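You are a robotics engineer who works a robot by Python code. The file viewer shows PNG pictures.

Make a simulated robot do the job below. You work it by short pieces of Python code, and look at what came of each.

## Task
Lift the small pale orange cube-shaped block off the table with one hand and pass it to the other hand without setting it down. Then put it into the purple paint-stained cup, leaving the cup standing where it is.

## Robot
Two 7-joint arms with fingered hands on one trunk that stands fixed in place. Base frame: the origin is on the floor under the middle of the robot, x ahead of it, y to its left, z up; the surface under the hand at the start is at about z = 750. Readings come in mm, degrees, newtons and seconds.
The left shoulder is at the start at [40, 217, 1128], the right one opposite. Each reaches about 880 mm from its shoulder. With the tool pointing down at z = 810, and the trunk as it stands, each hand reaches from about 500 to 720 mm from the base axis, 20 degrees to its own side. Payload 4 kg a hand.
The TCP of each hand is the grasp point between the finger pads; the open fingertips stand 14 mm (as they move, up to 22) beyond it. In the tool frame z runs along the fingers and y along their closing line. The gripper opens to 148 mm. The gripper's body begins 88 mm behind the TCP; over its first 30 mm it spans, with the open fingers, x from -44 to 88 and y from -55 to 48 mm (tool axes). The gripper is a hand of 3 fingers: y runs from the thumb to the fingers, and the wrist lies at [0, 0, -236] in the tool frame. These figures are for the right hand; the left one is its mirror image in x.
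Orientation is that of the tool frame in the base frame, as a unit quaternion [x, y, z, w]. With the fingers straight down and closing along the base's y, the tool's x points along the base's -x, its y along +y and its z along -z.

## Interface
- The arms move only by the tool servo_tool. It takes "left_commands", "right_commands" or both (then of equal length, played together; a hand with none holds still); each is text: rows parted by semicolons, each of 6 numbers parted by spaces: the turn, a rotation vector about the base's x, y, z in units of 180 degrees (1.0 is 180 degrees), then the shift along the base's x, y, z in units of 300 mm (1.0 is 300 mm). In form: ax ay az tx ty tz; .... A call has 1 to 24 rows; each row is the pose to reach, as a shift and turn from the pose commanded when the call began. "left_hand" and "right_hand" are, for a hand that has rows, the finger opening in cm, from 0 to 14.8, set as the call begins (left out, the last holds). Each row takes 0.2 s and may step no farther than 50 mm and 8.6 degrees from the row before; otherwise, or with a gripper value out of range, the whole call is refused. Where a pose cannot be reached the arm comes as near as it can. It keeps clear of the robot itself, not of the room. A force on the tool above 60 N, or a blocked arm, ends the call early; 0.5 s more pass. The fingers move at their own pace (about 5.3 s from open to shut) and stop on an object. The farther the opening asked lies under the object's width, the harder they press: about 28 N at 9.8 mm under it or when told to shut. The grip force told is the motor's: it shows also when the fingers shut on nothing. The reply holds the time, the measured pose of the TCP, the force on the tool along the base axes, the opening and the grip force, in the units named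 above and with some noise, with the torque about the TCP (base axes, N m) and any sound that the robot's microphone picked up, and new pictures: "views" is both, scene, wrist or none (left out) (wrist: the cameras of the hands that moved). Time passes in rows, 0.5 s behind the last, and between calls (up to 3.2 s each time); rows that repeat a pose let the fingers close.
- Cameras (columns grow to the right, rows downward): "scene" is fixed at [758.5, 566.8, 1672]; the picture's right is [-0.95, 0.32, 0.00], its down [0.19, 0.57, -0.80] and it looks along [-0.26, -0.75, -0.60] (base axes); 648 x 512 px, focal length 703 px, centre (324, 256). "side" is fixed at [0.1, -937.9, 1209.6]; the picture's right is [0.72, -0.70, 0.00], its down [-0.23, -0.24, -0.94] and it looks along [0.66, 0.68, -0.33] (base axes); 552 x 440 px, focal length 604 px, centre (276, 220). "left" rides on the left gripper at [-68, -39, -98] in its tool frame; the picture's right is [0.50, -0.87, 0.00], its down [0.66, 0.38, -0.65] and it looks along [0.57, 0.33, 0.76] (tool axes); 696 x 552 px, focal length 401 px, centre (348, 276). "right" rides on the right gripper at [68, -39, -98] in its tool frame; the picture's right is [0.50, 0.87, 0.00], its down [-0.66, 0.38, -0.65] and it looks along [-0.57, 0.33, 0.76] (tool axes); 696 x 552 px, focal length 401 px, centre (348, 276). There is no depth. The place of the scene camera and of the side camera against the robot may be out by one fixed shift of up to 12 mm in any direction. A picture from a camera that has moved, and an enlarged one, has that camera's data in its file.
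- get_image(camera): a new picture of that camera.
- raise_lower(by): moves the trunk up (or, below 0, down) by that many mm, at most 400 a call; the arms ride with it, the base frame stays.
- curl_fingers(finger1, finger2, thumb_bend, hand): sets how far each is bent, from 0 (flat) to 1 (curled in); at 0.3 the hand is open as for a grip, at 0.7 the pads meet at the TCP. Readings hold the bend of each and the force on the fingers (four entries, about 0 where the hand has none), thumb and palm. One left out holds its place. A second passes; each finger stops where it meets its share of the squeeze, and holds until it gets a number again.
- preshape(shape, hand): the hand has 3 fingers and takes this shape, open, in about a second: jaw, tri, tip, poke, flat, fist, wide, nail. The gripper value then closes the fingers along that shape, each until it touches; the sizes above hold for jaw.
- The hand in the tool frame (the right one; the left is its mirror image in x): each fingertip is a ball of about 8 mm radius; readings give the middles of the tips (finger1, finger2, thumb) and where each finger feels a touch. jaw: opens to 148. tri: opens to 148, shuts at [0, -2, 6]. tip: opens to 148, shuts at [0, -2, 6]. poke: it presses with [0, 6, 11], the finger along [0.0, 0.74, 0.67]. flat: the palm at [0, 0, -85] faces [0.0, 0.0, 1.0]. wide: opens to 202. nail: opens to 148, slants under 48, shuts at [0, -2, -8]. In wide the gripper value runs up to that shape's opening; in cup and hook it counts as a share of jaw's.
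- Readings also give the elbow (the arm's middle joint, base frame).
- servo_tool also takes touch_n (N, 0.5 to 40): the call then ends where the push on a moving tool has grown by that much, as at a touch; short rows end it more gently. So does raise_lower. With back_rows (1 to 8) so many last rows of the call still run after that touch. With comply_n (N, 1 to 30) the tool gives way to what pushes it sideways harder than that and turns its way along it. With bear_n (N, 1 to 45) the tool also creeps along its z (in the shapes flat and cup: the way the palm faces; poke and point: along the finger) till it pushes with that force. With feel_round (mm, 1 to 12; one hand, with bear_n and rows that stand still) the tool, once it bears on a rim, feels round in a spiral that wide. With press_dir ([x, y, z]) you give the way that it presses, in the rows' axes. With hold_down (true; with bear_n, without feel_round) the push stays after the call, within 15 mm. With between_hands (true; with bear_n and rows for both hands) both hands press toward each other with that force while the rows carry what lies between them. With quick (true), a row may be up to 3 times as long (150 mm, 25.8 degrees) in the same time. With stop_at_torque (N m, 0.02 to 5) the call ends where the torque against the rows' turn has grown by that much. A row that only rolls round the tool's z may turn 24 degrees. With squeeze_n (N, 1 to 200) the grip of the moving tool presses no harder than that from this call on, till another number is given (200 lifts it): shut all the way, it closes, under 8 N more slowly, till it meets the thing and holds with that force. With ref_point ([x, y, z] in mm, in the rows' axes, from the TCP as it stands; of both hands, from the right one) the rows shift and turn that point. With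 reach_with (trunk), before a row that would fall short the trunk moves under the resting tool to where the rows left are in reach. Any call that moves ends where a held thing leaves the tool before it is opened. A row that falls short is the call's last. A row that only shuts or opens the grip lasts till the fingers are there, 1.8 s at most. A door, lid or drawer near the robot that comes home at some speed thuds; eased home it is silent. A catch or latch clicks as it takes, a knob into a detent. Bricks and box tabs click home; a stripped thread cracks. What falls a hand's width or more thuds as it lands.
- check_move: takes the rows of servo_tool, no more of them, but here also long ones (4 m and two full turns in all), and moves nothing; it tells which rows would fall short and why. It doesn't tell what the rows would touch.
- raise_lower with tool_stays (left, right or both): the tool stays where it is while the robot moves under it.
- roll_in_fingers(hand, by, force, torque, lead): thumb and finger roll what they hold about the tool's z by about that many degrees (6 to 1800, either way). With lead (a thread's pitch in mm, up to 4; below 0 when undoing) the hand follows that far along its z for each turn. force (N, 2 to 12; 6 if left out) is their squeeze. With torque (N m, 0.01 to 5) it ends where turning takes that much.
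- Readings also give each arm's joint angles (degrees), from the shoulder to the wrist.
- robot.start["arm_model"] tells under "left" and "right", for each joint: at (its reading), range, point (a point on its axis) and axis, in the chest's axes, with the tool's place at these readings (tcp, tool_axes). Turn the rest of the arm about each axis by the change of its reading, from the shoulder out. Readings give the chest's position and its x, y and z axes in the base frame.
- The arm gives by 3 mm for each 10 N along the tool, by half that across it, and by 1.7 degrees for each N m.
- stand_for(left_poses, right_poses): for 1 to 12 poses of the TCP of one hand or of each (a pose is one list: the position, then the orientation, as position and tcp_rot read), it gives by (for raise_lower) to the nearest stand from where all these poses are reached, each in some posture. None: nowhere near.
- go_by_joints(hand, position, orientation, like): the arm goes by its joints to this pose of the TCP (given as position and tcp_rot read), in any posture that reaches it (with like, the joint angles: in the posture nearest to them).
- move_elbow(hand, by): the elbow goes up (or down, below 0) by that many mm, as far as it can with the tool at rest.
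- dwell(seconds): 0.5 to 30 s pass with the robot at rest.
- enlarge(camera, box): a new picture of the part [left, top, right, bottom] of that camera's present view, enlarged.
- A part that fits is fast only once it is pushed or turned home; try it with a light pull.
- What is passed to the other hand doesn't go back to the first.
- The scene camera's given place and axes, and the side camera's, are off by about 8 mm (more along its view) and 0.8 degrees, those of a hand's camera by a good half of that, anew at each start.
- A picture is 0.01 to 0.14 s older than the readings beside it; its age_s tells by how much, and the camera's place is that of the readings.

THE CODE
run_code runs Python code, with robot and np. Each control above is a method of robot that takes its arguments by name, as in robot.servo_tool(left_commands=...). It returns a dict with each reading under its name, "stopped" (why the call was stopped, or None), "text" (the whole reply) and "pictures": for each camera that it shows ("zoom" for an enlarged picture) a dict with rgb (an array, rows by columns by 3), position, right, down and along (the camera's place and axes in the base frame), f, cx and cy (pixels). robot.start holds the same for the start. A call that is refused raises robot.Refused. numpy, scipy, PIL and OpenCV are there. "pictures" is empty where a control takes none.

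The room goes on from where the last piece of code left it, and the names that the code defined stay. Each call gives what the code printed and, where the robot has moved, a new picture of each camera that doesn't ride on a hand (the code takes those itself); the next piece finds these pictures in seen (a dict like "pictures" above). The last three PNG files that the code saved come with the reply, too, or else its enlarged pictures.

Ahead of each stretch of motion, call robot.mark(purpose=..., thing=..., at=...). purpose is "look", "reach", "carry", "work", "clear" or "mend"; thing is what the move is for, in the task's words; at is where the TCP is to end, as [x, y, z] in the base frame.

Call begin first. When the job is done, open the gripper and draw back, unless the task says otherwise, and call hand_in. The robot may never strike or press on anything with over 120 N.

Request:
begin()

```text
The code runs in /workdir/runs/start0.
time_s: 0.0
left_position: [449.8, -46.1, 1057.2]
left_tcp_rot: [-0.001, 1.0, -0.001, -0.001]
left_wrist_force: [0.6, 0.1, -0.4]
left_ft_torque: [-0.01, -0.05, 0.02]
left_finger_gap: 147.9
left_finger_force: 0.1
left_shape: jaw
left_bend: [0.3, 0.3, 0.3]
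left_finger forces: [0.0, 0.1, 0.0, 0.0, 0.0, 0.0]
left_fingertips: [[-71.5, 41.5, 5.4], [71.8, 41.5, 6.2], [-0.2, -82.2, 5.8]]
left_joint angles: [111.8, 6.1, -88.9, 87.2, -107.1, 115.6, -46.3]
left_elbow: [382.4, 226.2, 1263.0]
right_position: [393.8, -474.8, 1077.9]
right_tcp_rot: [0.0, 1.0, 0.001, 0.0]
right_wrist_force: [-0.1, -0.2, -0.1]
right_ft_torque: [0.0, -0.02, 0.02]
right_finger_gap: 147.9
right_finger_force: 0.1
right_shape: jaw
right_bend: [0.3, 0.3, 0.3]
right_finger forces: [0.0, 0.0, 0.0, 0.1, 0.0, 0.0]
right_fingertips: [[71.0, 41.2, 5.8], [-70.8, 41.5, 6.4], [-0.3, -81.3, 6.5]]
right_joint angles: [-12.4, 123.7, 14.0, 97.8, -89.5, 102.5, 72.4]
right_elbow: [114.9, -517.2, 1326.3]
trunk travel left (down, up): [-298.0, 208.0]
chest position: [4.7, -1.4, 1126.5]
chest axes: [[1.0, 0.0, -0.0039], [0.0, 1.0, 0.0021], [0.0039, -0.0021, 1.0]]
at 0 s; pictures: scene, side
```

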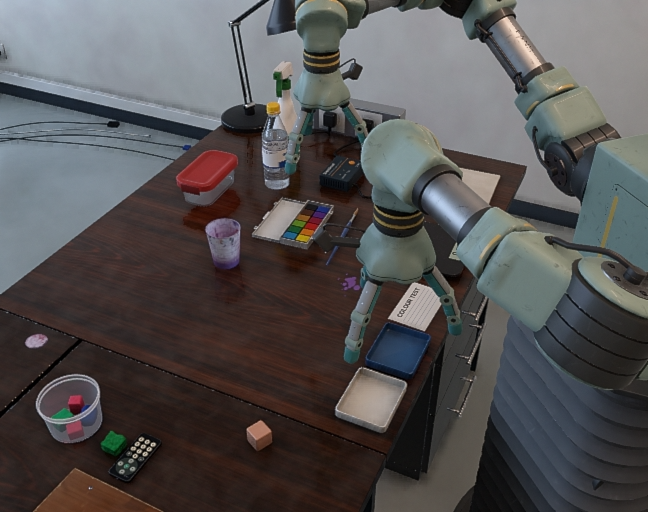

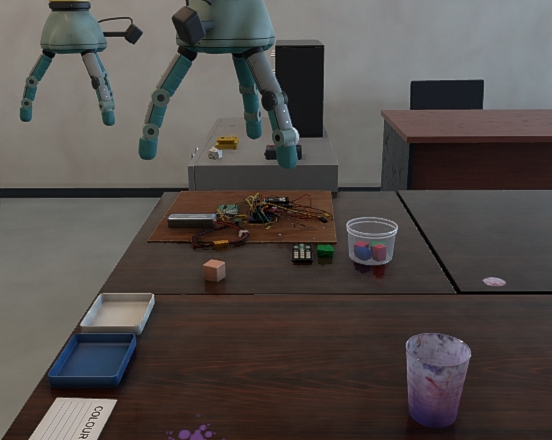

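```python
import json
from PIL import Image
print(robot.start.keys())
print(robot.start['arm_model'])
for k,v in robot.start['pictures'].items():
    print(k,{a:b for a,b in v.items() if a!='rgb'})
z1=robot.enlarge(camera='scene',box=[230,405,290,465])
z2=robot.enlarge(camera='side',box=[190,245,240,295])
print(z1['text'])
for z in (z1,z2):
    print({a:b for a,b in z['pictures']['zoom'].items() if a!='rgb'}, z['pictures']['zoom']['rgb'].shape)
```

```text
dict_keys(['stopped', 'text', 'time_s', 'left_position', 'left_tcp_rot', 'left_wrist_force', 'left_ft_torque', 'left_finger_gap', 'left_finger_force', 'left_shape', 'left_bend', 'left_finger forces', 'left_fingertips', 'left_joint angles', 'left_elbow', 'right_position', 'right_tcp_rot', 'right_wrist_force', 'right_ft_torque', 'right_finger_gap', 'right_finger_force', 'right_shape', 'right_bend', 'right_finger forces', 'right_fingertips', 'right_joint angles', 'right_elbow', 'trunk travel left (down, up)', 'chest position', 'chest axes', 'pictures', 'arm_model'])
{'left': {'at': [111.78, 6.12, -88.87, 87.18, -107.1, 115.62, -46.29], 'range': [[-66.0, 170.0], [-23.0, 147.0], [-147.0, 147.0], [2.0, 144.0], [-164.0, 164.0], [-164.0, 164.0], [-172.0, 172.0]], 'point': [[35.6, 148.8, 0.7], [35.6, 218.9, 0.5], [136.6, 230.7, 41.3], [375.0, 228.3, 138.3], [414.7, 145.2, 156.4], [440.6, -41.3, 171.2], [440.9, -41.5, 116.2]], 'axis': [[0.0, -1.0, 0.0021], [-0.3747, 0.0019, 0.9271], [-0.9219, -0.1074, -0.3723], [0.3766, -0.0216, -0.9261], [-0.1367, 0.9875, -0.0786], [0.594, 0.6287, 0.5018], [-0.0067, 0.0037, 1.0]], 'slides': [False, False, False, False, False, False, False], 'tcp': [442.1, -42.2, -64.4], 'tool_axes': [[-1.0, -0.0016, -0.0067], [-0.0015, 1.0, -0.0037], [0.0067, -0.0037, -1.0]]}, 'right': {'at': [-12.39, 123.69,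 14.01, 97.81, -89.55, 102.48, 72.41], 'range': [[-66.0, 170.0], [-23.0, 147.0], [-147.0, 147.0], [2.0, 144.0], [-164.0, 164.0], [-164.0, 164.0], [-172.0, 172.0]], 'point': [[35.6, -144.1, 1.3], [35.6, -214.2, 1.4], [48.4, -305.2, 61.0], [108.1, -513.6, 199.9], [201.5, -516.0, 208.8], [383.9, -469.5, 193.3], [384.3, -469.7, 138.3]], 'axis': [[0.0, -1.0, 0.0021], [-0.9775, 0.0004, 0.2108], [0.1169, -0.8309, 0.544], [-0.0665, 0.54, 0.839], [0.9658, 0.2459, -0.0818], [0.2657, 0.8237, -0.5009], [0.0074, -0.0033, -1.0]], 'slides': [False, False, False, False, False, False, False], 'tcp': [385.6, -470.3, -42.4], 'tool_axes': [[-1.0, 0.0005, -0.0074], [0.0005, 1.0, -0.0033], [0.0074, -0.0033, -1.0]]}}
scene {'position': array([ 758.5,  566.8, 1672. ]), 'right': array([-0.9466,  0.3224,  0.    ]), 'down': array([ 0.1949,  0.5722, -0.7966]), 'along': array([-0.2568, -0.7541, -0.6045]), 'f': 703.4, 'cx': 324.0, 'cy': 256.0, 'age_s': 0.049}
right {'position': array([ 325.3, -513.6, 1176.9]), 'right': array([-0.4999,  0.8661,  0.0033]), 'down': array([0.6565, 0.3765, 0.6537]), 'along': array([ 0.5649,  0.3289, -0.7568]), 'f': 401.4, 'cx': 348.0, 'cy': 276.0, 'age_s': 0.02}
left {'position': array([ 519.5,  -85.4, 1157.4]), 'right': array([-0.4985, -0.8669,  0.0011]), 'down': array([-0.6549,  0.3775,  0.6547]), 'along': array([-0.568 ,  0.3255, -0.7559]), 'f': 401.4, 'cx': 348.0, 'cy': 276.0, 'age_s': 0.033}
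side {'position': array([ 1.0000e-01, -9.3790e+02,  1.2096e+03]), 'right': array([ 0.7183, -0.6957,  0.    ]), 'down': array([-0.2324, -0.2399, -0.9426]), 'along': array([ 0.6558,  0.6771, -0.334 ]), 'f': 604.4, 'cx': 276.0, 'cy': 220.0, 'age_s': 0.049}
8.53 times; it has an f, cx and cy of its own
{'position': array([ 758.5,  566.8, 1672. ]), 'right': array([-0.9466,  0.3224,  0.    ]), 'down': array([ 0.1949,  0.5722, -0.7966]), 'along': array([-0.2568, -0.7541, -0.6045]), 'f': 6002.0, 'cx': 870.1, 'cy': -1271.5, 'age_s': 0.049} (512, 648, 3)
{'position': array([ 1.0000e-01, -9.3790e+02,  1.2096e+03]), 'right': array([ 0.7183, -0.6957,  0.    ]), 'down': array([-0.2324, -0.2399, -0.9426]), 'along': array([ 0.6558,  0.6771, -0.334 ]), 'f': 5319.1, 'cx': 812.8, 'cy': -220.0, 'age_s': 0.049} (440, 552, 3)
at 0 s; pictures: 002_zoom.png, 003_zoom.png
```

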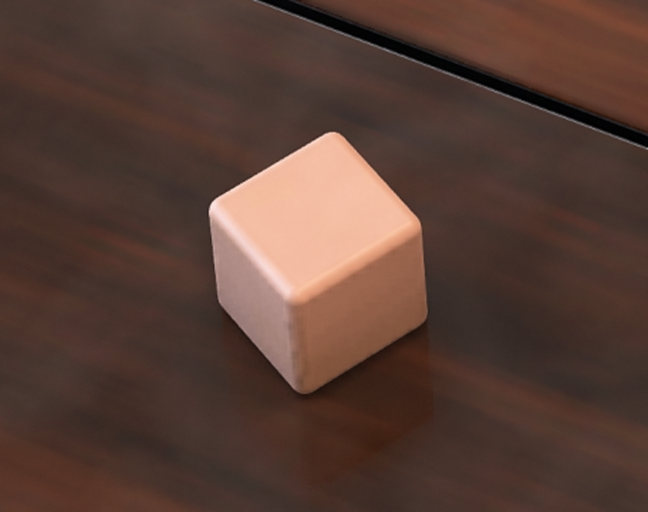

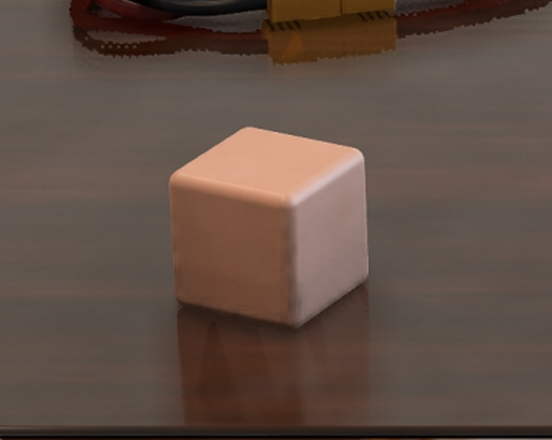

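```python
from scipy.spatial.transform import Rotation as R, Slerp
from scipy.optimize import least_squares
def ray(c,u,v):
    d=c['along']+c['right']*(u-c['cx'])/c['f']+c['down']*(v-c['cy'])/c['f']
    return np.array(c['position'],float),d/np.linalg.norm(d)
def proj(c,p):
    q=np.array(p,float)-c['position']
    return np.array([c['cx']+c['f']*(q@c['right'])/(q@c['along']),c['cy']+c['f']*(q@c['down'])/(q@c['along'])]).T
def onz(c,u,v,z):
    o,d=ray(c,u,v); return o+d*(z-o[2])/d[2]
def tri(obs):
    A=np.zeros((3,3));b=np.zeros(3);rs=[]
    for c,u,v in obs:
        o,d=ray(c,u,v);M=np.eye(3)-np.outer(d,d);A+=M;b+=M@o;rs.append((o,M))
    p=np.linalg.solve(A,b)
    return p,[np.linalg.norm(M@(p-o)) for o,M in rs]
cs=z1['pictures']['zoom'];cd=z2['pictures']['zoom']
print(tri([(cs,315,213),(cd,268,163)]))
for uv in [(334,127),(205,207),(295,303),(425,221)]: print(onz(cs,*uv,780))
for uv in [(218,302),(304,398),(431,319)]: print(onz(cs,*uv,750))
print()
for uv in [(246,124),(167,177),(294,200),(366,150)]: print(onz(cd,*uv,780))
for uv in [(175,303),(299,329),(371,277)]: print(onz(cd,*uv,750))
z3=robot.enlarge(camera='scene',box=[185,205,265,280])
z4=robot.enlarge(camera='side',box=[380,320,500,440])
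l=robot.get_image(camera='left');r=robot.get_image(camera='right')
Image.fromarray(np.hstack([l['pictures']['left']['rgb'],r['pictures']['right']['rgb']])).save('h.png')
Image.fromarray(z3['pictures']['zoom']['rgb']).save('a.png');Image.fromarray(z4['pictures']['zoom']['rgb']).save('b.png')
```

```text
(array([ 618.42652039, -147.73624765,  775.24502456]), [np.float64(5.901033801360387), np.float64(5.901033801360563)])
[ 615.30730784 -166.5354037   780.        ]
[ 642.76409273 -156.03426858  780.        ]
[ 632.43063907 -129.37583088  780.        ]
[ 604.97479295 -139.74351596  780.        ]
[ 641.89897311 -157.70397732  750.        ]
[ 632.03842256 -131.15855336  750.        ]
[ 604.86983387 -140.93349498  750.        ]

[ 613.81358986 -137.65613626  780.        ]
[ 585.76382315 -147.80575426  780.        ]
[ 596.90159965 -174.25320235  780.        ]
[ 622.93840124 -165.01944361  780.        ]
[ 589.10751779 -144.11336282  750.        ]
[ 599.44895886 -171.12597453  750.        ]
[ 625.59570406 -162.08589169  750.        ]
at 0 s; pictures: h.png, a.png, b.png
```

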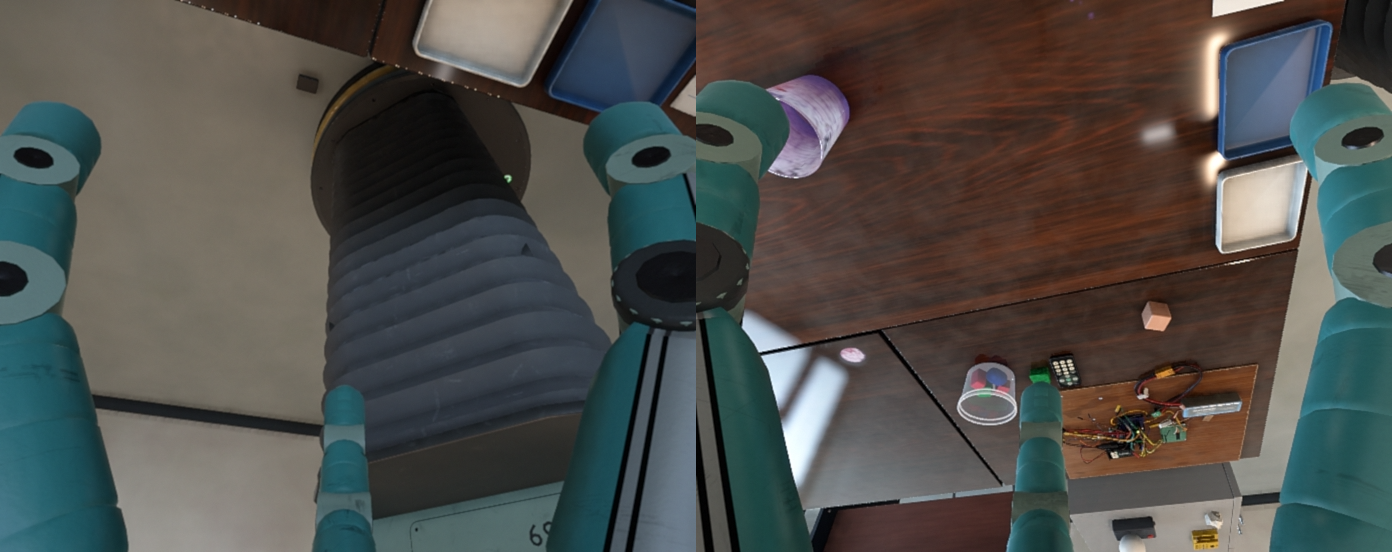

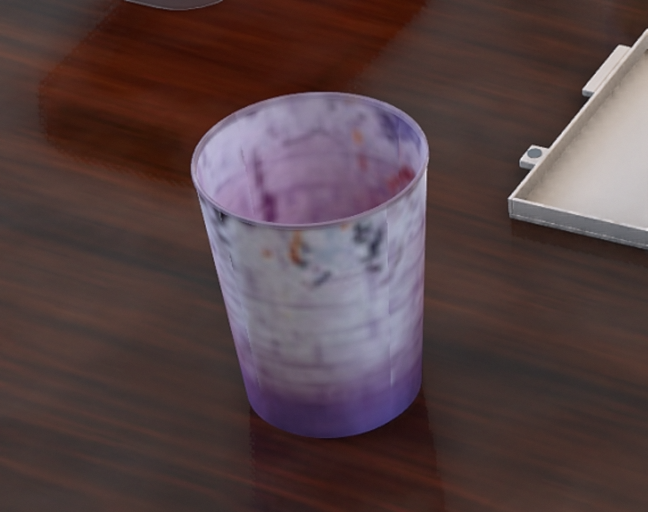

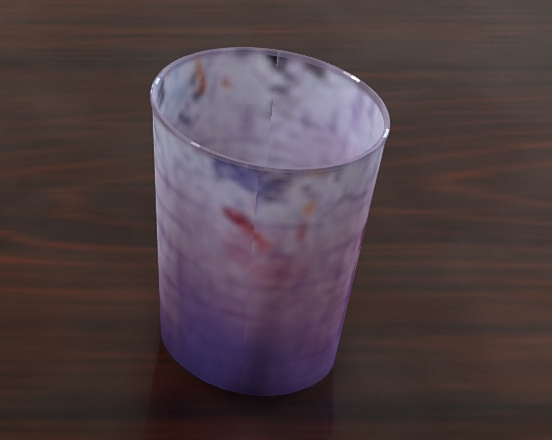

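```python
c3=z3['pictures']['zoom'];c4=z4['pictures']['zoom']
print(tri([(c3,310,159),(c4,270,109)]))
print(tri([(c3,334,385),(c4,248,348)]))
for z in (830,840,850):
    print(z,[onz(c3,*uv,z).round() for uv in [(191,168),(429,150),(320,92),(295,227)]])
    print(z,[onz(c4,*uv,z).round() for uv in [(150,95),(390,125),(240,47),(300,171)]])
S=robot.start
P=S['pictures']
for h in ('left','right'):
    Rm=R.from_quat(S[h+'_tcp_rot'])
    for t in S[h+'_fingertips']:
        p=Rm.apply(t)+S[h+'_position']
        print(h,p.round(1),proj(P['scene'],p).round(1),proj(P['side'],p).round(1))
z5=robot.enlarge(camera='right',box=[420,280,500,350])
z6=robot.enlarge(camera='right',box=[40,60,190,190])
```

```text
(array([ 567.84036048, -630.4544937 ,  833.57427804]), [np.float64(5.090188749192837), np.float64(5.090188749192754)])
(array([ 566.59704238, -632.91460341,  744.61553244]), [np.float64(5.8765138755479205), np.float64(5.876513875547716)])
830 [array([ 605., -649.,  830.]), array([ 534., -635.,  830.]), array([ 559., -677.,  830.]), array([ 582., -609.,  830.])]
830 [array([ 545., -596.,  830.]), array([ 584., -659.,  830.]), array([ 592., -599.,  830.]), array([ 541., -653.,  830.])]
840 [array([ 607., -635.,  840.]), array([ 537., -621.,  840.]), array([ 561., -662.,  840.]), array([ 584., -595.,  840.])]
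840 [array([ 531., -605.,  840.]), array([ 569., -666.,  840.]), array([ 577., -608.,  840.]), array([ 527., -660.,  840.])]
850 [array([ 609., -620.,  850.]), array([ 539., -607.,  850.]), array([ 564., -648.,  850.]), array([ 586., -581.,  850.])]
850 [array([ 516., -614.,  850.]), array([ 554., -673.,  850.]), array([ 561., -617.,  850.]), array([ 513., -668.,  850.])]
left [ 521.2   -4.5 1051.6] [356.8 354.3] [114.  104.6]
left [ 377.9   -4.8 1051.1] [460.9 328.7] [ 31.1 114.9]
left [ 450.2 -128.3 1051.6] [372.7 282.2] [114.2 118.9]
right [ 322.8 -433.6 1072.2] [375.5 153.2] [155.9 153. ]
right [ 464.6 -433.3 1071.6] [297.9 166.8] [260.8 133.7]
right [ 394.1 -556.1 1071.2] [314.8 129.2] [294.7 163.4]
at 0 s; pictures: 008_zoom.png, 009_zoom.png
```

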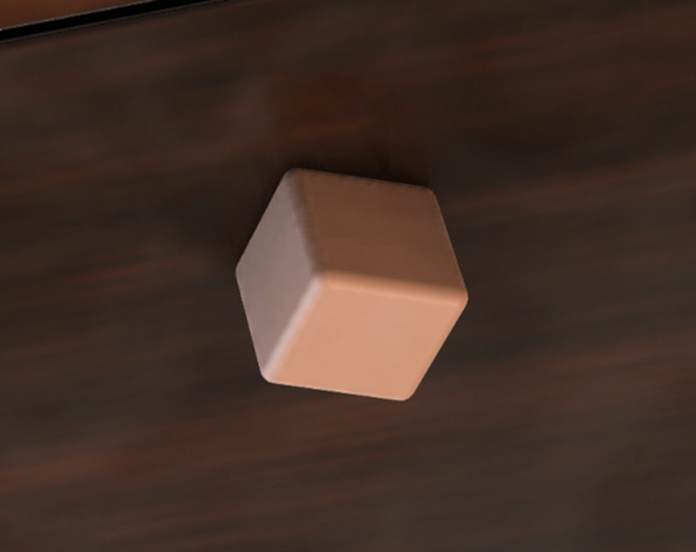

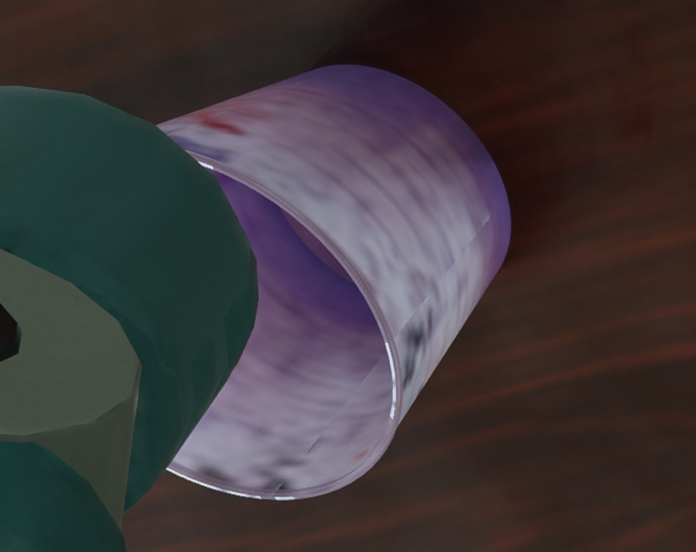

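```python
import cv2
c5=z5['pictures']['zoom'];c6=z6['pictures']['zoom']
for uv in [(318,273),(471,293),(410,404),(263,383)]: print(onz(c5,*uv,780))
for uv in [(290,166),(432,185),(233,271)]: print(onz(c5,*uv,750))
tips=[]
for h in ('left','right'):
    Rm=R.from_quat(S[h+'_tcp_rot'])
    for t in S[h+'_fingertips']:
        tips.append(Rm.apply(t)+S[h+'_position'])
zz={}
for cam in ('scene','side'):
    ims=[]
    for i,p in enumerate(tips):
        u,v=proj(P[cam],p)
        z=robot.enlarge(camera=cam,box=[int(u-35),int(v-28),int(u+35),int(v+28)])['pictures']['zoom']
        zz[cam,i]=z
        im=z['rgb'].copy()
        uv=proj(z,p); rad=8*z['f']/((p-z['position'])@z['along'])
        cv2.circle(im,tuple(int(x) for x in uv),int(rad),(255,0,0),1)
        print(cam,i,uv.round(),rad)
        ims.append(im)
    Image.fromarray(np.vstack([np.hstack(ims[:3]),np.hstack(ims[3:])])).save(cam+'_t.png')
```

```text
[ 607.82167817 -170.8041317   780.        ]
[ 598.04775611 -143.17462154  780.        ]
[ 626.87416147 -132.53733789  780.        ]
[ 636.02011475 -160.38109339  780.        ]
[ 609.16793197 -168.47063267  750.        ]
[ 599.69623318 -141.81280377  750.        ]
[ 636.96385891 -159.62219859  750.        ]
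scene 0 [331. 258.] 59.352685278343984
scene 1 [332. 262.] 56.90224260587209
scene 2 [331. 258.] 52.580267396553594
scene 3 [328. 258.] 41.864136396928174
scene 4 [332. 263.] 43.13765772139068
scene 5 [331. 258.] 39.46704217856978
side 0 [276. 224.] 37.01100829955188
Traceback (most recent call last):
  File "code4", line 16, in <module>
    z=robot.enlarge(camera=cam,box=[int(u-35),int(v-28),int(u+35),int(v+28)])['pictures']['zoom']
      ~~~~~~~~~~~~~^^^^^^^^^^^^^^^^^^^^^^^^^^^^^^^^^^^^^^^^^^^^^^^^^^^^^^^^^^
Refused: -3 is not a number from 0 to 552
at 0 s; pictures: scene_t.png
```

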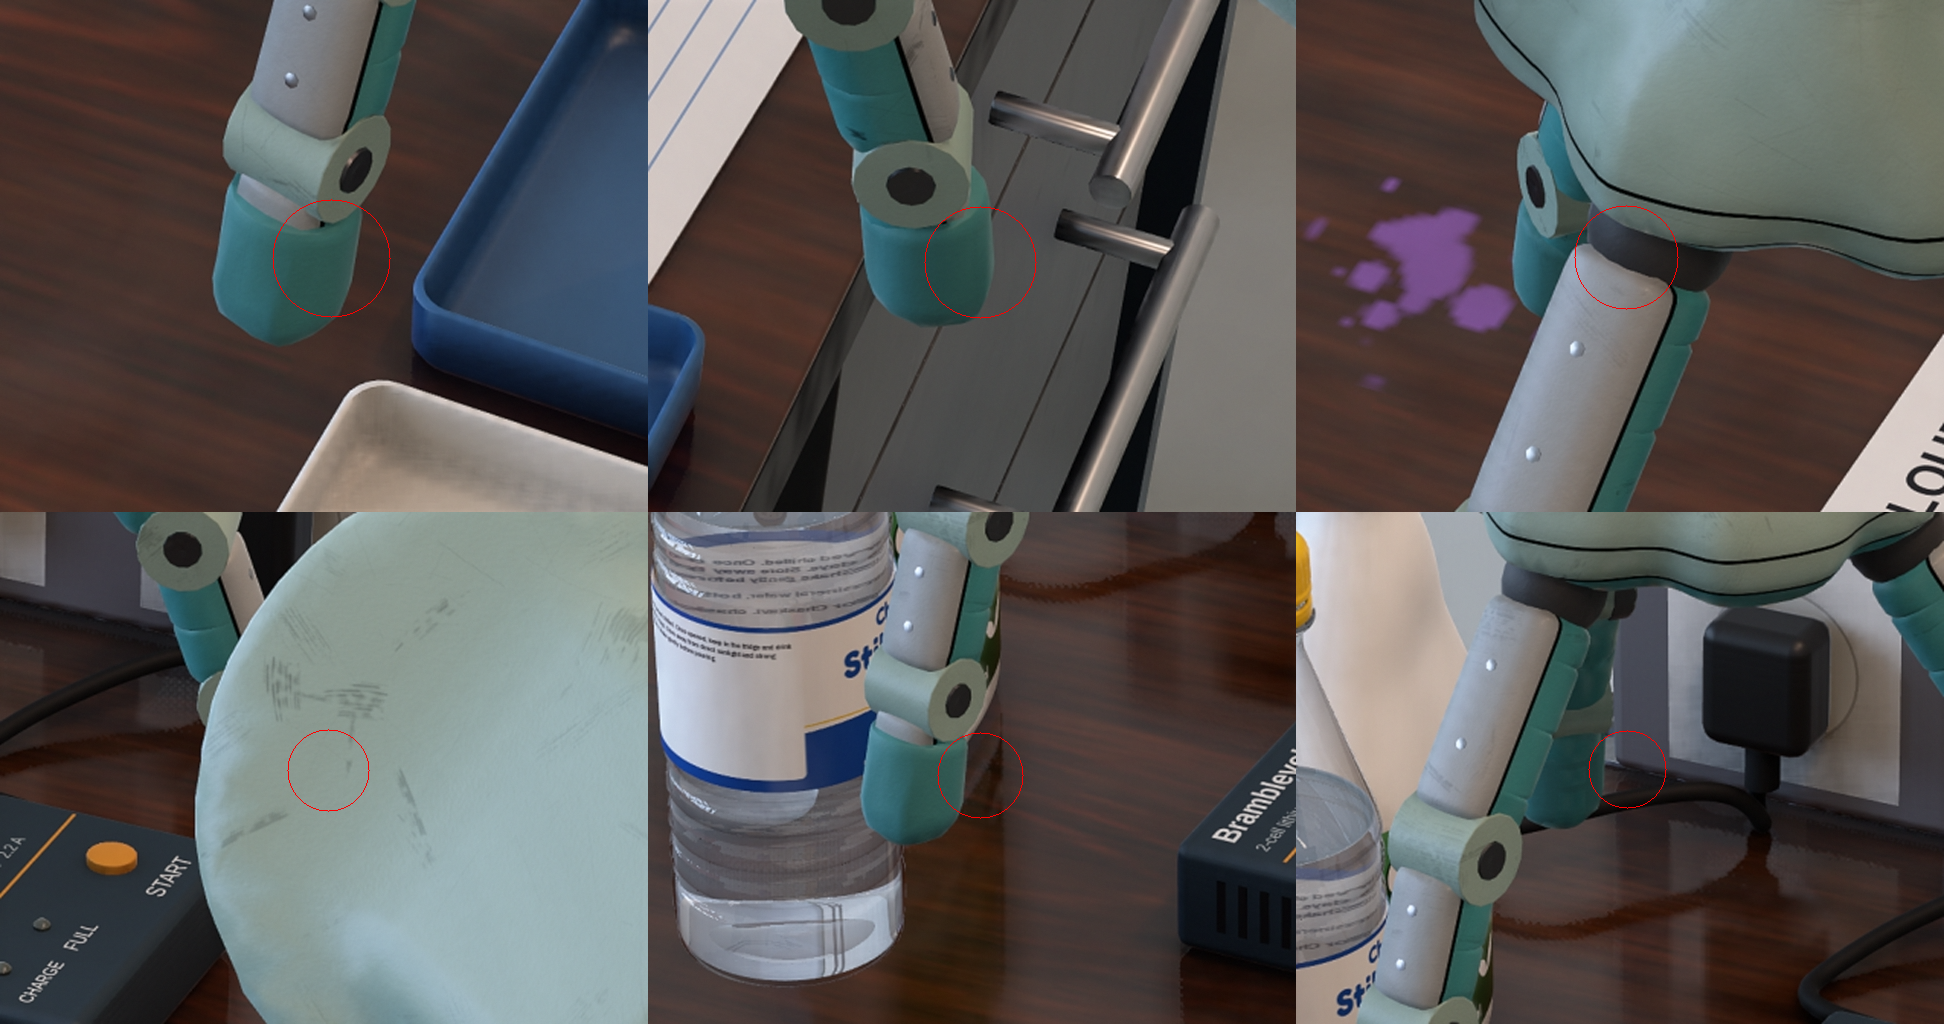

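```python
for cam in ('side',):
    ims=[]
    for i,p in enumerate(tips):
        u,v=proj(P[cam],p); u=max(u,36)
        z=robot.enlarge(camera=cam,box=[int(u-35),int(v-28),int(u+35),int(v+28)])['pictures']['zoom']
        zz[cam,i]=z
        im=z['rgb'].copy()
        uv=proj(z,p); rad=8*z['f']/((p-z['position'])@z['along'])
        cv2.circle(im,tuple(int(x) for x in uv),int(rad),(255,0,0),1)
        print(cam,i,uv.round(),rad)
        ims.append(im)
    Image.fromarray(np.vstack([np.hstack(ims[:3]),np.hstack(ims[3:])])).save(cam+'_t.png')
z=robot.enlarge(camera='side',box=[110,0,340,185])['pictures']['zoom']
Image.fromarray(z['rgb']).resize((1104,880)).save('a.png')
```

```text
side 0 [276. 224.] 37.01100829955188
side 1 [238. 227.] 40.74169872366291
side 2 [277. 227.] 42.39876355542103
side 3 [283. 227.] 63.42907283593803
side 4 [282. 225.] 54.87311711937329
side 5 [281. 223.] 67.46933223140977
at 0 s; pictures: side_t.png, a.png
```

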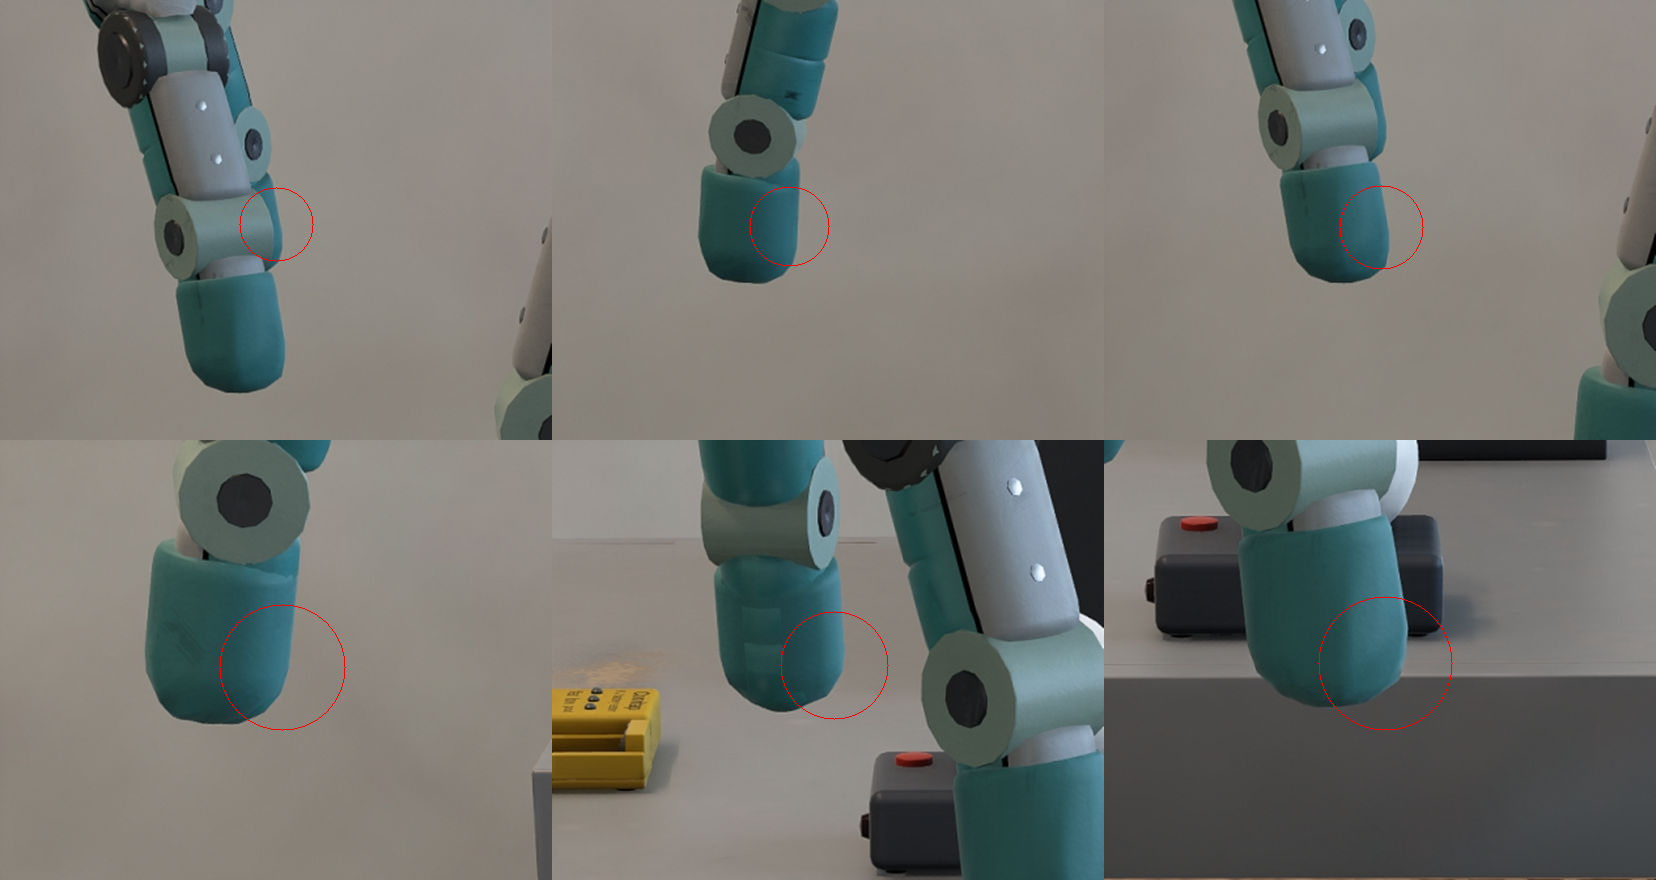

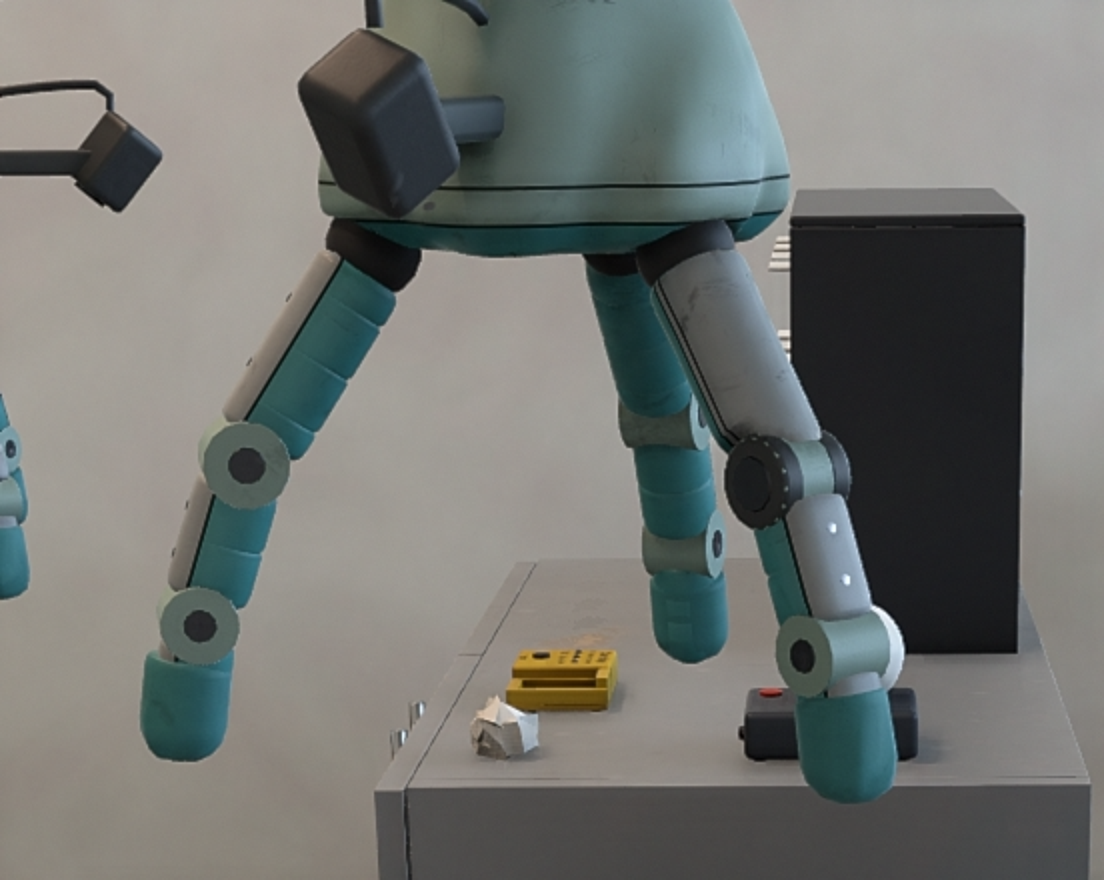

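```python
zs=z
def corr(c,x):
    Q=R.from_rotvec(np.radians(x[:3])); d=dict(c)
    for k in ('right','down','along'): d[k]=Q.apply(c[k])
    d['position']=c['position']+x[3:6]; return d
tipobs=[('scene',0,283,280),('scene',1,281,268),('scene',4,262,283),('scene',5,266,272),
 ('side',1,196,241),('side',2,236,237),('side',3,216,221),('side',4,229,213),('side',5,224,198)]
def cubept(x,sx,sy,top):
    cx,cy,yaw,a,zt=x
    return np.array([cx,cy,zt])+R.from_euler('z',yaw,degrees=True).apply([sx*a/2,sy*a/2,a*top])
cubeobs=[(0,cs,(-1,-1,1),(334,127)),(0,cs,(1,-1,1),(205,207)),(0,cs,(1,1,1),(295,303)),(0,cs,(-1,1,1),(425,221)),(0,cs,(1,-1,0),(218,302)),(0,cs,(1,1,0),(304,398)),(0,cs,(-1,1,0),(431,319)),
(1,cd,(1,1,1),(246,124)),(1,cd,(-1,1,1),(167,177)),(1,cd,(-1,-1,1),(294,200)),(1,cd,(1,-1,1),(366,150)),(1,cd,(-1,1,0),(175,303)),(1,cd,(-1,-1,0),(299,329)),(1,cd,(1,-1,0),(371,277)),
(2,c5,(-1,-1,1),(318,273)),(2,c5,(-1,1,1),(471,293)),(2,c5,(1,1,1),(410,404)),(2,c5,(1,-1,1),(263,383)),(2,c5,(-1,-1,0),(290,166)),(2,c5,(-1,1,0),(432,185)),(2,c5,(1,-1,0),(233,271))]
rimobs=[(0,c3,uv) for uv in [(191,168),(429,150),(320,92),(295,227),(222,213),(400,199),(230,117),(400,111)]]+[(1,c4,uv) for uv in [(150,95),(390,125),(240,47),(300,171),(195,148),(357,77)]]+[(2,c6,uv) for uv in [(205,160),(300,221),(390,345),(398,410),(280,500),(175,473),(360,475)]]
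botobs=[(0,c3,uv) for uv in [(325,438),(270,424),(390,422),(252,405),(419,390)]]+[(1,c4,uv) for uv in [(270,396),(200,380),(165,348),(320,382)]]+[(2,c6,uv) for uv in [(350,65),(450,105),(505,190),(510,230)]]
def res(x):
    C=[x[0:6],x[6:12],x[12:18]];cu=x[18:23];cp=x[23:28];r=[]
    for i,c in enumerate(C):
        s=1 if i<2 else .55
        r+=list(c[:3]/(0.5*s))+list(c[3:]/(6*s))
    for cam,i,u,v in tipobs:
        r+=list((proj(corr(zz[cam,i],C[cam=='side']),tips[i])-[u,v])/7)
    for k,c,s,uv in cubeobs: r+=list((proj(corr(c,C[k]),cubept(cu,*s))-uv)/3)
    for k,c,uv in rimobs: r.append((np.linalg.norm(onz(corr(c,C[k]),*uv,cp[2])[:2]-cp[:2])-cp[3])/.6)
    for k,c,uv in botobs: r.append((np.linalg.norm(onz(corr(c,C[k]),*uv,cu[4])[:2]-cp[:2])-cp[4])/.8)
    return np.array(r)
x0=np.r_[np.zeros(18),617,-152,20,30,750,567,-630,835,36,28]
sol=least_squares(res,x0);X=sol.x
sd=np.sqrt(np.diag(np.linalg.inv(sol.jac.T@sol.jac)))
np.set_printoptions(precision=2,suppress=True,linewidth=160)
print(X[:18].reshape(3,6));print('cube',X[18:23],sd[18:23]);print('cup',X[23:],sd[23:]);print(sol.cost,len(sol.fun))
CS,CD,CR=X[0:6],X[6:12],X[12:18]
# finger links
Rr=R.from_quat(S['right_tcp_rot']);pr=np.array(S['right_position'])
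c=corr(zs,CD)
e=np.array([np.cos(np.pi/6),.5,0]);n=np.array([.5,-np.cos(np.pi/6),0])
for nm,uv,off in [('tip',(184,722),0),('dip',(199,626),9.5),('pip',(246,465),10),('base',(365,272),0)]:
    o,d=ray(c,uv[0]/2,uv[1]/2);o=Rr.inv().apply(o-pr);d=Rr.inv().apply(d)
    p=o+d*(off-o@n)/(d@n);print(nm,p@e,p[2])
```

```text
[[-0.09 -0.14 -0.76 -0.94 -1.9   1.35]
 [ 0.62  0.15 -0.12  5.43 -5.07 -6.12]
 [-0.11 -0.05  0.06  1.35  3.88 -6.5 ]]
cube [ 614.91 -152.73   19.6    28.73  749.47] [1.16 1.23 0.45 0.18 1.33]
cup [ 555.6  -637.42  836.67   36.03   27.15] [1.22 1.58 1.13 0.17 0.47]
19.24901239602528 112
tip 82.41481215779257 5.760522723190988
dip 78.250805541512 -15.862184334022146
pip 66.6648480992699 -47.70335823872654
base 39.86851424551292 -83.62602346359111
at 0 s; pictures: none, as the robot has not moved
```

```python
cube=np.array([X[18],X[19],X[22]+X[21]/2]);cyaw=X[20];A=X[21];ZT=X[22];cup=X[23:26].copy()
cmd={h:(np.array(S[h+'_position'],float),R.from_quat(S[h+'_tcp_rot'])) for h in ('left','right')}
R0=R.from_quat([0,1,0,0])
def rows(h,poses):
    p0,r0=cmd[h]
    return '; '.join(' '.join('%.5f'%v for v in np.r_[(r*r0.inv()).as_rotvec()/np.pi,(p-p0)/300]) for p,r in poses)
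def ori(yaw,tilt,dirn):
    # tool leans so that its z points toward azimuth dirn
    a=np.radians(dirn);ax=np.array([np.sin(a),-np.cos(a),0])
    return R.from_rotvec(ax*np.radians(tilt))*R.from_euler('z',yaw,degrees=True)*R0
print(ori(-70,13,-32.6).as_matrix())
for tilt in (0,8,11,13,15,18):
    rg=ori(cyaw-90,tilt,-32.6)
    pg=cube+[0,0,3]-rg.apply([0,4,11])
    o=robot.check_move(left_commands=rows('left',[(pg+[-10,6,70],rg),(pg,rg)]))
    print(tilt,pg,o['text'])
    print(robot.stand_for(left_poses=[list(pg)+list(rg.as_quat())])['text'])
```

```text
[[-0.32  0.93  0.19]
 [ 0.93  0.35 -0.12]
 [-0.18  0.14 -0.97]]
0 [ 611.14 -154.07  777.84] left hand would fall short: row 1, 2 (row 1: joint 2 at its end (1 is at the shoulder); short by 37.0 mm and 10.0 degrees; no clear posture reaches the last pose from here; it does with the tool turned by [-13.0, -27.0, 0.0] degrees about the base axes; with reach_with the robot looks for a place from which the rows are in reach)
left fingertips at the last pose, as now bent (base frame): [[673.0, -207.0, 774.0], [625.0, -73.0, 774.0], [533.0, -181.0, 774.0]]
by: None
8 [ 609.87 -153.26  777.39] left hand would fall short: row 2 (row 2: joint 2 at its end (1 is at the shoulder); short by 31.0 mm and 0.0 degrees; no clear posture reaches the last pose from here; it does with the tool turned by [-13.0, -27.0, 1.0] degrees about the base axes; with reach_with the robot looks for a place from which the rows are in reach)
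left fingertips at the last pose, as now bent (base frame): [[672.0, -206.0, 785.0], [625.0, -73.0, 769.0], [533.0, -181.0, 766.0]]
by: None
11 [ 609.41 -152.96  777.17] every row is in reach
left fingertips at the last pose, as now bent (base frame): [[671.0, -205.0, 789.0], [625.0, -73.0, 767.0], [533.0, -181.0, 764.0]]
by: None
13 [ 609.11 -152.77  777.  ] every row is in reach
left fingertips at the last pose, as now bent (base frame): [[670.0, -205.0, 792.0], [625.0, -73.0, 766.0], [533.0, -181.0, 762.0]]
by: None
15 [ 608.81 -152.58  776.83] every row is in reach
left fingertips at the last pose, as now bent (base frame): [[670.0, -204.0, 794.0], [625.0, -73.0, 765.0], [534.0, -181.0, 760.0]]
by: None
18 [ 608.38 -152.3   776.54] every row is in reach
left fingertips at the last pose, as now bent (base frame): [[668.0, -204.0, 798.0], [625.0, -73.0, 763.0], [534.0, -181.0, 757.0]]
by: -100.0
at 0 s; pictures: scene, side
```

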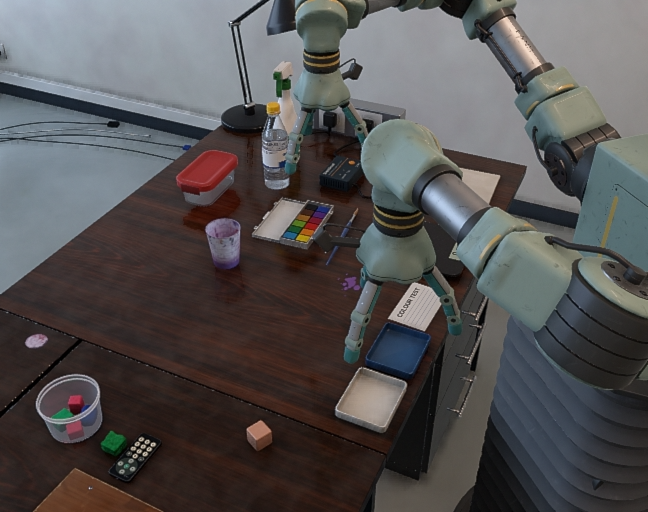

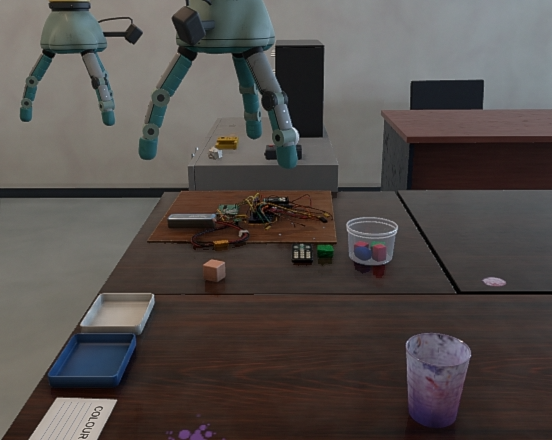

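```python
AM=S['arm_model']
def fk(h,q,chest=np.array(S['chest position'])):
    m=AM[h];Rt=R.identity();t=np.zeros(3);pts=[]
    for i in range(7):
        p=np.array(m['point'][i]);a=np.array(m['axis'][i]);a=a/np.linalg.norm(a)
        pts.append(Rt.apply(p)+t)
        Q=R.from_rotvec(a*np.radians(q[i]-m['at'][i]))
        t=t+Rt.apply(p-Q.apply(p));Rt=Rt*Q
    Cm=np.array(S['chest axes']).T
    return Cm@(Rt.apply(m['tcp'])+t)+chest, R.from_matrix(Cm)*Rt*R.from_matrix(np.array(m['tool_axes']).T),[Cm@p+chest for p in pts]
def ik(h,p,r,q0):
    lo,hi=np.array(AM[h]['range']).T
    def f(q):
        a,b,_=fk(h,q);return np.r_[a-p,(b*r.inv()).as_rotvec()*300,(q-q0)*0.02]
    s=least_squares(f,np.clip(q0,lo+.01,hi-.01),bounds=(lo,hi));return s.x,np.linalg.norm(s.fun[:6])
def lin(a,b,n):
    sl=Slerp([0,1],R.concatenate([a[1],b[1]]))
    return [(a[0]+(b[0]-a[0])*t,sl(t)) for t in np.arange(1,n+1)/n]
rg=ori(cyaw-90,12.5,-35);pg=cube+[0,0,3]-rg.apply([0,4,11])
def track(h,ps,q):
    a=cmd[h]
    for b in ps:
        e=0
        for p,r in lin(a,b,6):
            q,er=ik(h,p,r,q);e=max(e,er)
        print(h,b[0],q.round(),round(e,1),fk(h,q)[2][3].round());a=b
def frame(z,y):
    z=np.array(z,float);z/=np.linalg.norm(z);y=np.array(y,float);y-=z*(y@z);y/=np.linalg.norm(y)
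    return R.from_matrix(np.c_[np.cross(y,z),y,z])
flip=R.from_euler('x',180,degrees=True)
for H,az,roll in [([520,-130,980],-100,0),([520,-130,980],-100,-45),([520,-130,980],-100,-90),([520,-170,980],-100,-45)]:
    H=np.array(H,float);a=np.radians(az);zl=np.array([np.cos(a),np.sin(a),0]);yl=np.array([-np.sin(a),np.cos(a),0])*np.cos(np.radians(roll))+np.array([0,0,1])*np.sin(np.radians(roll))
    rl=frame(zl,yl);rr=rl*flip
    pl=H-rl.apply([0,4,14]);prr=H-rr.apply([0,4,16])
    print('---',H,az,roll,np.degrees((rl*rg.inv()).magnitude()),np.degrees((rr*R0.inv()).magnitude()))
    track('left',[(pg,rg),(pl,rl)],np.array(S['left_joint angles']))
    rc=ori(90+roll,12,-39);pc=cup+[0,0,20]
    track('right',[(prr-rr.apply([0,0,70]),rr),(prr,rr),(pc,rc)],np.array(S['right_joint angles']))
    o=robot.check_move(left_commands=rows('left',[(pg,rg),(pl,rl),(pl,rl),(pl-zl*80,rl)]),right_commands=rows('right',[cmd['right'],(prr+zl*70,rr),(prr,rr),(pc,rc)]))
    print(o['text'])
```

```text
--- [ 520. -130.  980.] -100 0 86.41829811386873 114.40449733788563
left [ 609.23 -152.73  777.07] [  80.  -21. -102.   27. -112.   78. -133.] 0.0 [ 365.   61. 1064.]
left [ 518.49 -115.52  980.  ] [  47.   10.  -36.   81.  -90.   76. -172.] 17.3 [324. 262. 899.]
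right [ 509.01 -215.39  980.  ] [-66. 144.   1.  88.  31. 104. -97.] 1.4 [ 324. -428. 1221.]
right [ 521.16 -146.45  980.  ] [-66. 147.   9.  94.  40.  90. -93.] 6.4 [ 335. -410. 1226.]
right [ 555.6  -637.42  856.67] [-66. 137.  -0.  50. -35.  54. -43.] 8.4 [ 297. -465. 1209.]
left hand would fall short: row 2, 3, 4 (row 2: joint 7 at its end (1 is at the shoulder); short by 17.0 mm and 6.0 degrees; another posture of the arm reaches the last pose; with reach_with the robot looks for a place from which the rows are in reach)
right hand would fall short: row 4 (row 4: joint 1 at its end (1 is at the shoulder); short by 16.0 mm and 3.0 degrees; another posture of the arm reaches the last pose; with reach_with the robot looks for a place from which the rows are in reach)
left fingertips at the last pose, as now bent (base frame): [[571.0, -49.0, 1053.0], [571.0, -49.0, 911.0], [450.0, -28.0, 982.0]]
right fingertips at the last pose, as now bent (base frame): [[514.0, -708.0, 856.0], [516.0, -567.0, 837.0], [636.0, -636.0, 867.0]]
--- [ 520. -130.  980.] -100 -45 87.98033052751181 95.18799868740209
left [ 609.23 -152.73  777.07] [  80.  -21. -102.   27. -112.   78. -133.] 0.0 [ 365.   61. 1064.]
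left [ 519.65 -115.72  982.83] [  55.   14.  -51.   75.  -70.   69. -137.] 0.0 [344. 286. 934.]
right [ 507.85 -215.18  977.17] [-66. 145.   0.  89.  31. 104. -52.] 2.9 [ 324. -427. 1221.]
right [ 520.01 -146.25  977.17] [-66. 147.   9.  95.  40.  89. -48.] 7.9 [ 335. -411. 1226.]
right [ 555.6  -637.42  856.67] [-66. 137.  -0.  50. -35.  54.   2.] 8.4 [ 297. -465. 1209.]
right hand would fall short: row 3, 4 (row 3: joint 1, 2 at its end (1 is at the shoulder); short by 12.0 mm and 0.0 degrees; another posture of the arm reaches the last pose; with reach_with the robot looks for a place from which the rows are in reach)
left fingertips at the last pose, as now bent (base frame): [[610.0, -56.0, 1006.0], [511.0, -39.0, 906.0], [475.0, -32.0, 1043.0]]
right fingertips at the last pose, as now bent (base frame): [[477.0, -659.0, 843.0], [577.0, -558.0, 846.0], [612.0, -694.0, 870.0]]
--- [ 520. -130.  980.] -100 -90 106.1846085871707 90.43523000246991
left [ 609.23 -152.73  777.07] [  80.  -21. -102.   27. -112.   78. -133.] 0.0 [ 365.   61. 1064.]
left [ 522.43 -116.21  984.  ] [ 56.  15. -52.  74. -67.  68. -93.] 0.0 [347. 287. 940.]
right [ 505.07 -214.69  976.  ] [-66. 144.   0.  89.  31. 103.  -8.] 2.6 [ 324. -428. 1221.]
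right [ 517.22 -145.76  976.  ] [-66. 147.   9.  95.  40.  89.  -4.] 7.7 [ 334. -411. 1226.]
right [ 555.6  -637.42  856.67] [-66. 137.  -0.  50. -35.  54.  47.] 8.4 [ 297. -465. 1209.]
right hand would fall short: row 3, 4 (row 3: joint 1, 2 at its end (1 is at the shoulder); short by 13.0 mm and 0.0 degrees; another posture of the arm reaches the last pose; with reach_with the robot looks for a place from which the rows are in reach)
left fingertips at the last pose, as now bent (base frame): [[605.0, -55.0, 945.0], [465.0, -30.0, 945.0], [535.0, -43.0, 1068.0]]
right fingertips at the last pose, as now bent (base frame): [[486.0, -597.0, 836.0], [626.0, -596.0, 859.0], [555.0, -718.0, 864.0]]
--- [ 520. -170.  980.] -100 -45 87.98033052751181 95.18799868740209
left [ 609.23 -152.73  777.07] [  80.  -21. -102.   27. -112.   78. -133.] 0.0 [ 365.   61. 1064.]
left [ 519.65 -155.72  982.83] [  55.    9.  -51.   72.  -72.   66. -136.] 0.0 [350. 253. 935.]
right [ 507.85 -255.18  977.17] [-66. 140.   0.  84.  25. 107. -50.] 6.2 [ 309. -449. 1214.]
right [ 520.01 -186.25  977.17] [-66. 147.   3.  90.  36.  99. -51.] 6.4 [ 333. -413. 1225.]
right [ 555.6  -637.42  856.67] [-66. 137.  -0.  50. -35.  54.   2.] 8.4 [ 297. -465. 1209.]
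right hand would fall short: row 3, 4 (row 3: joint 1, 2 at its end (1 is at the shoulder); short by 23.0 mm and 0.0 degrees; another posture of the arm reaches the last pose; with reach_with the robot looks for a place from which the rows are in reach)
left fingertips at the last pose, as now bent (base frame): [[610.0, -96.0, 1006.0], [511.0, -79.0, 906.0], [475.0, -72.0, 1043.0]]
right fingertips at the last pose, as now bent (base frame): [[477.0, -659.0, 843.0], [577.0, -558.0, 846.0], [612.0, -694.0, 870.0]]
at 0 s; pictures: scene, side
```

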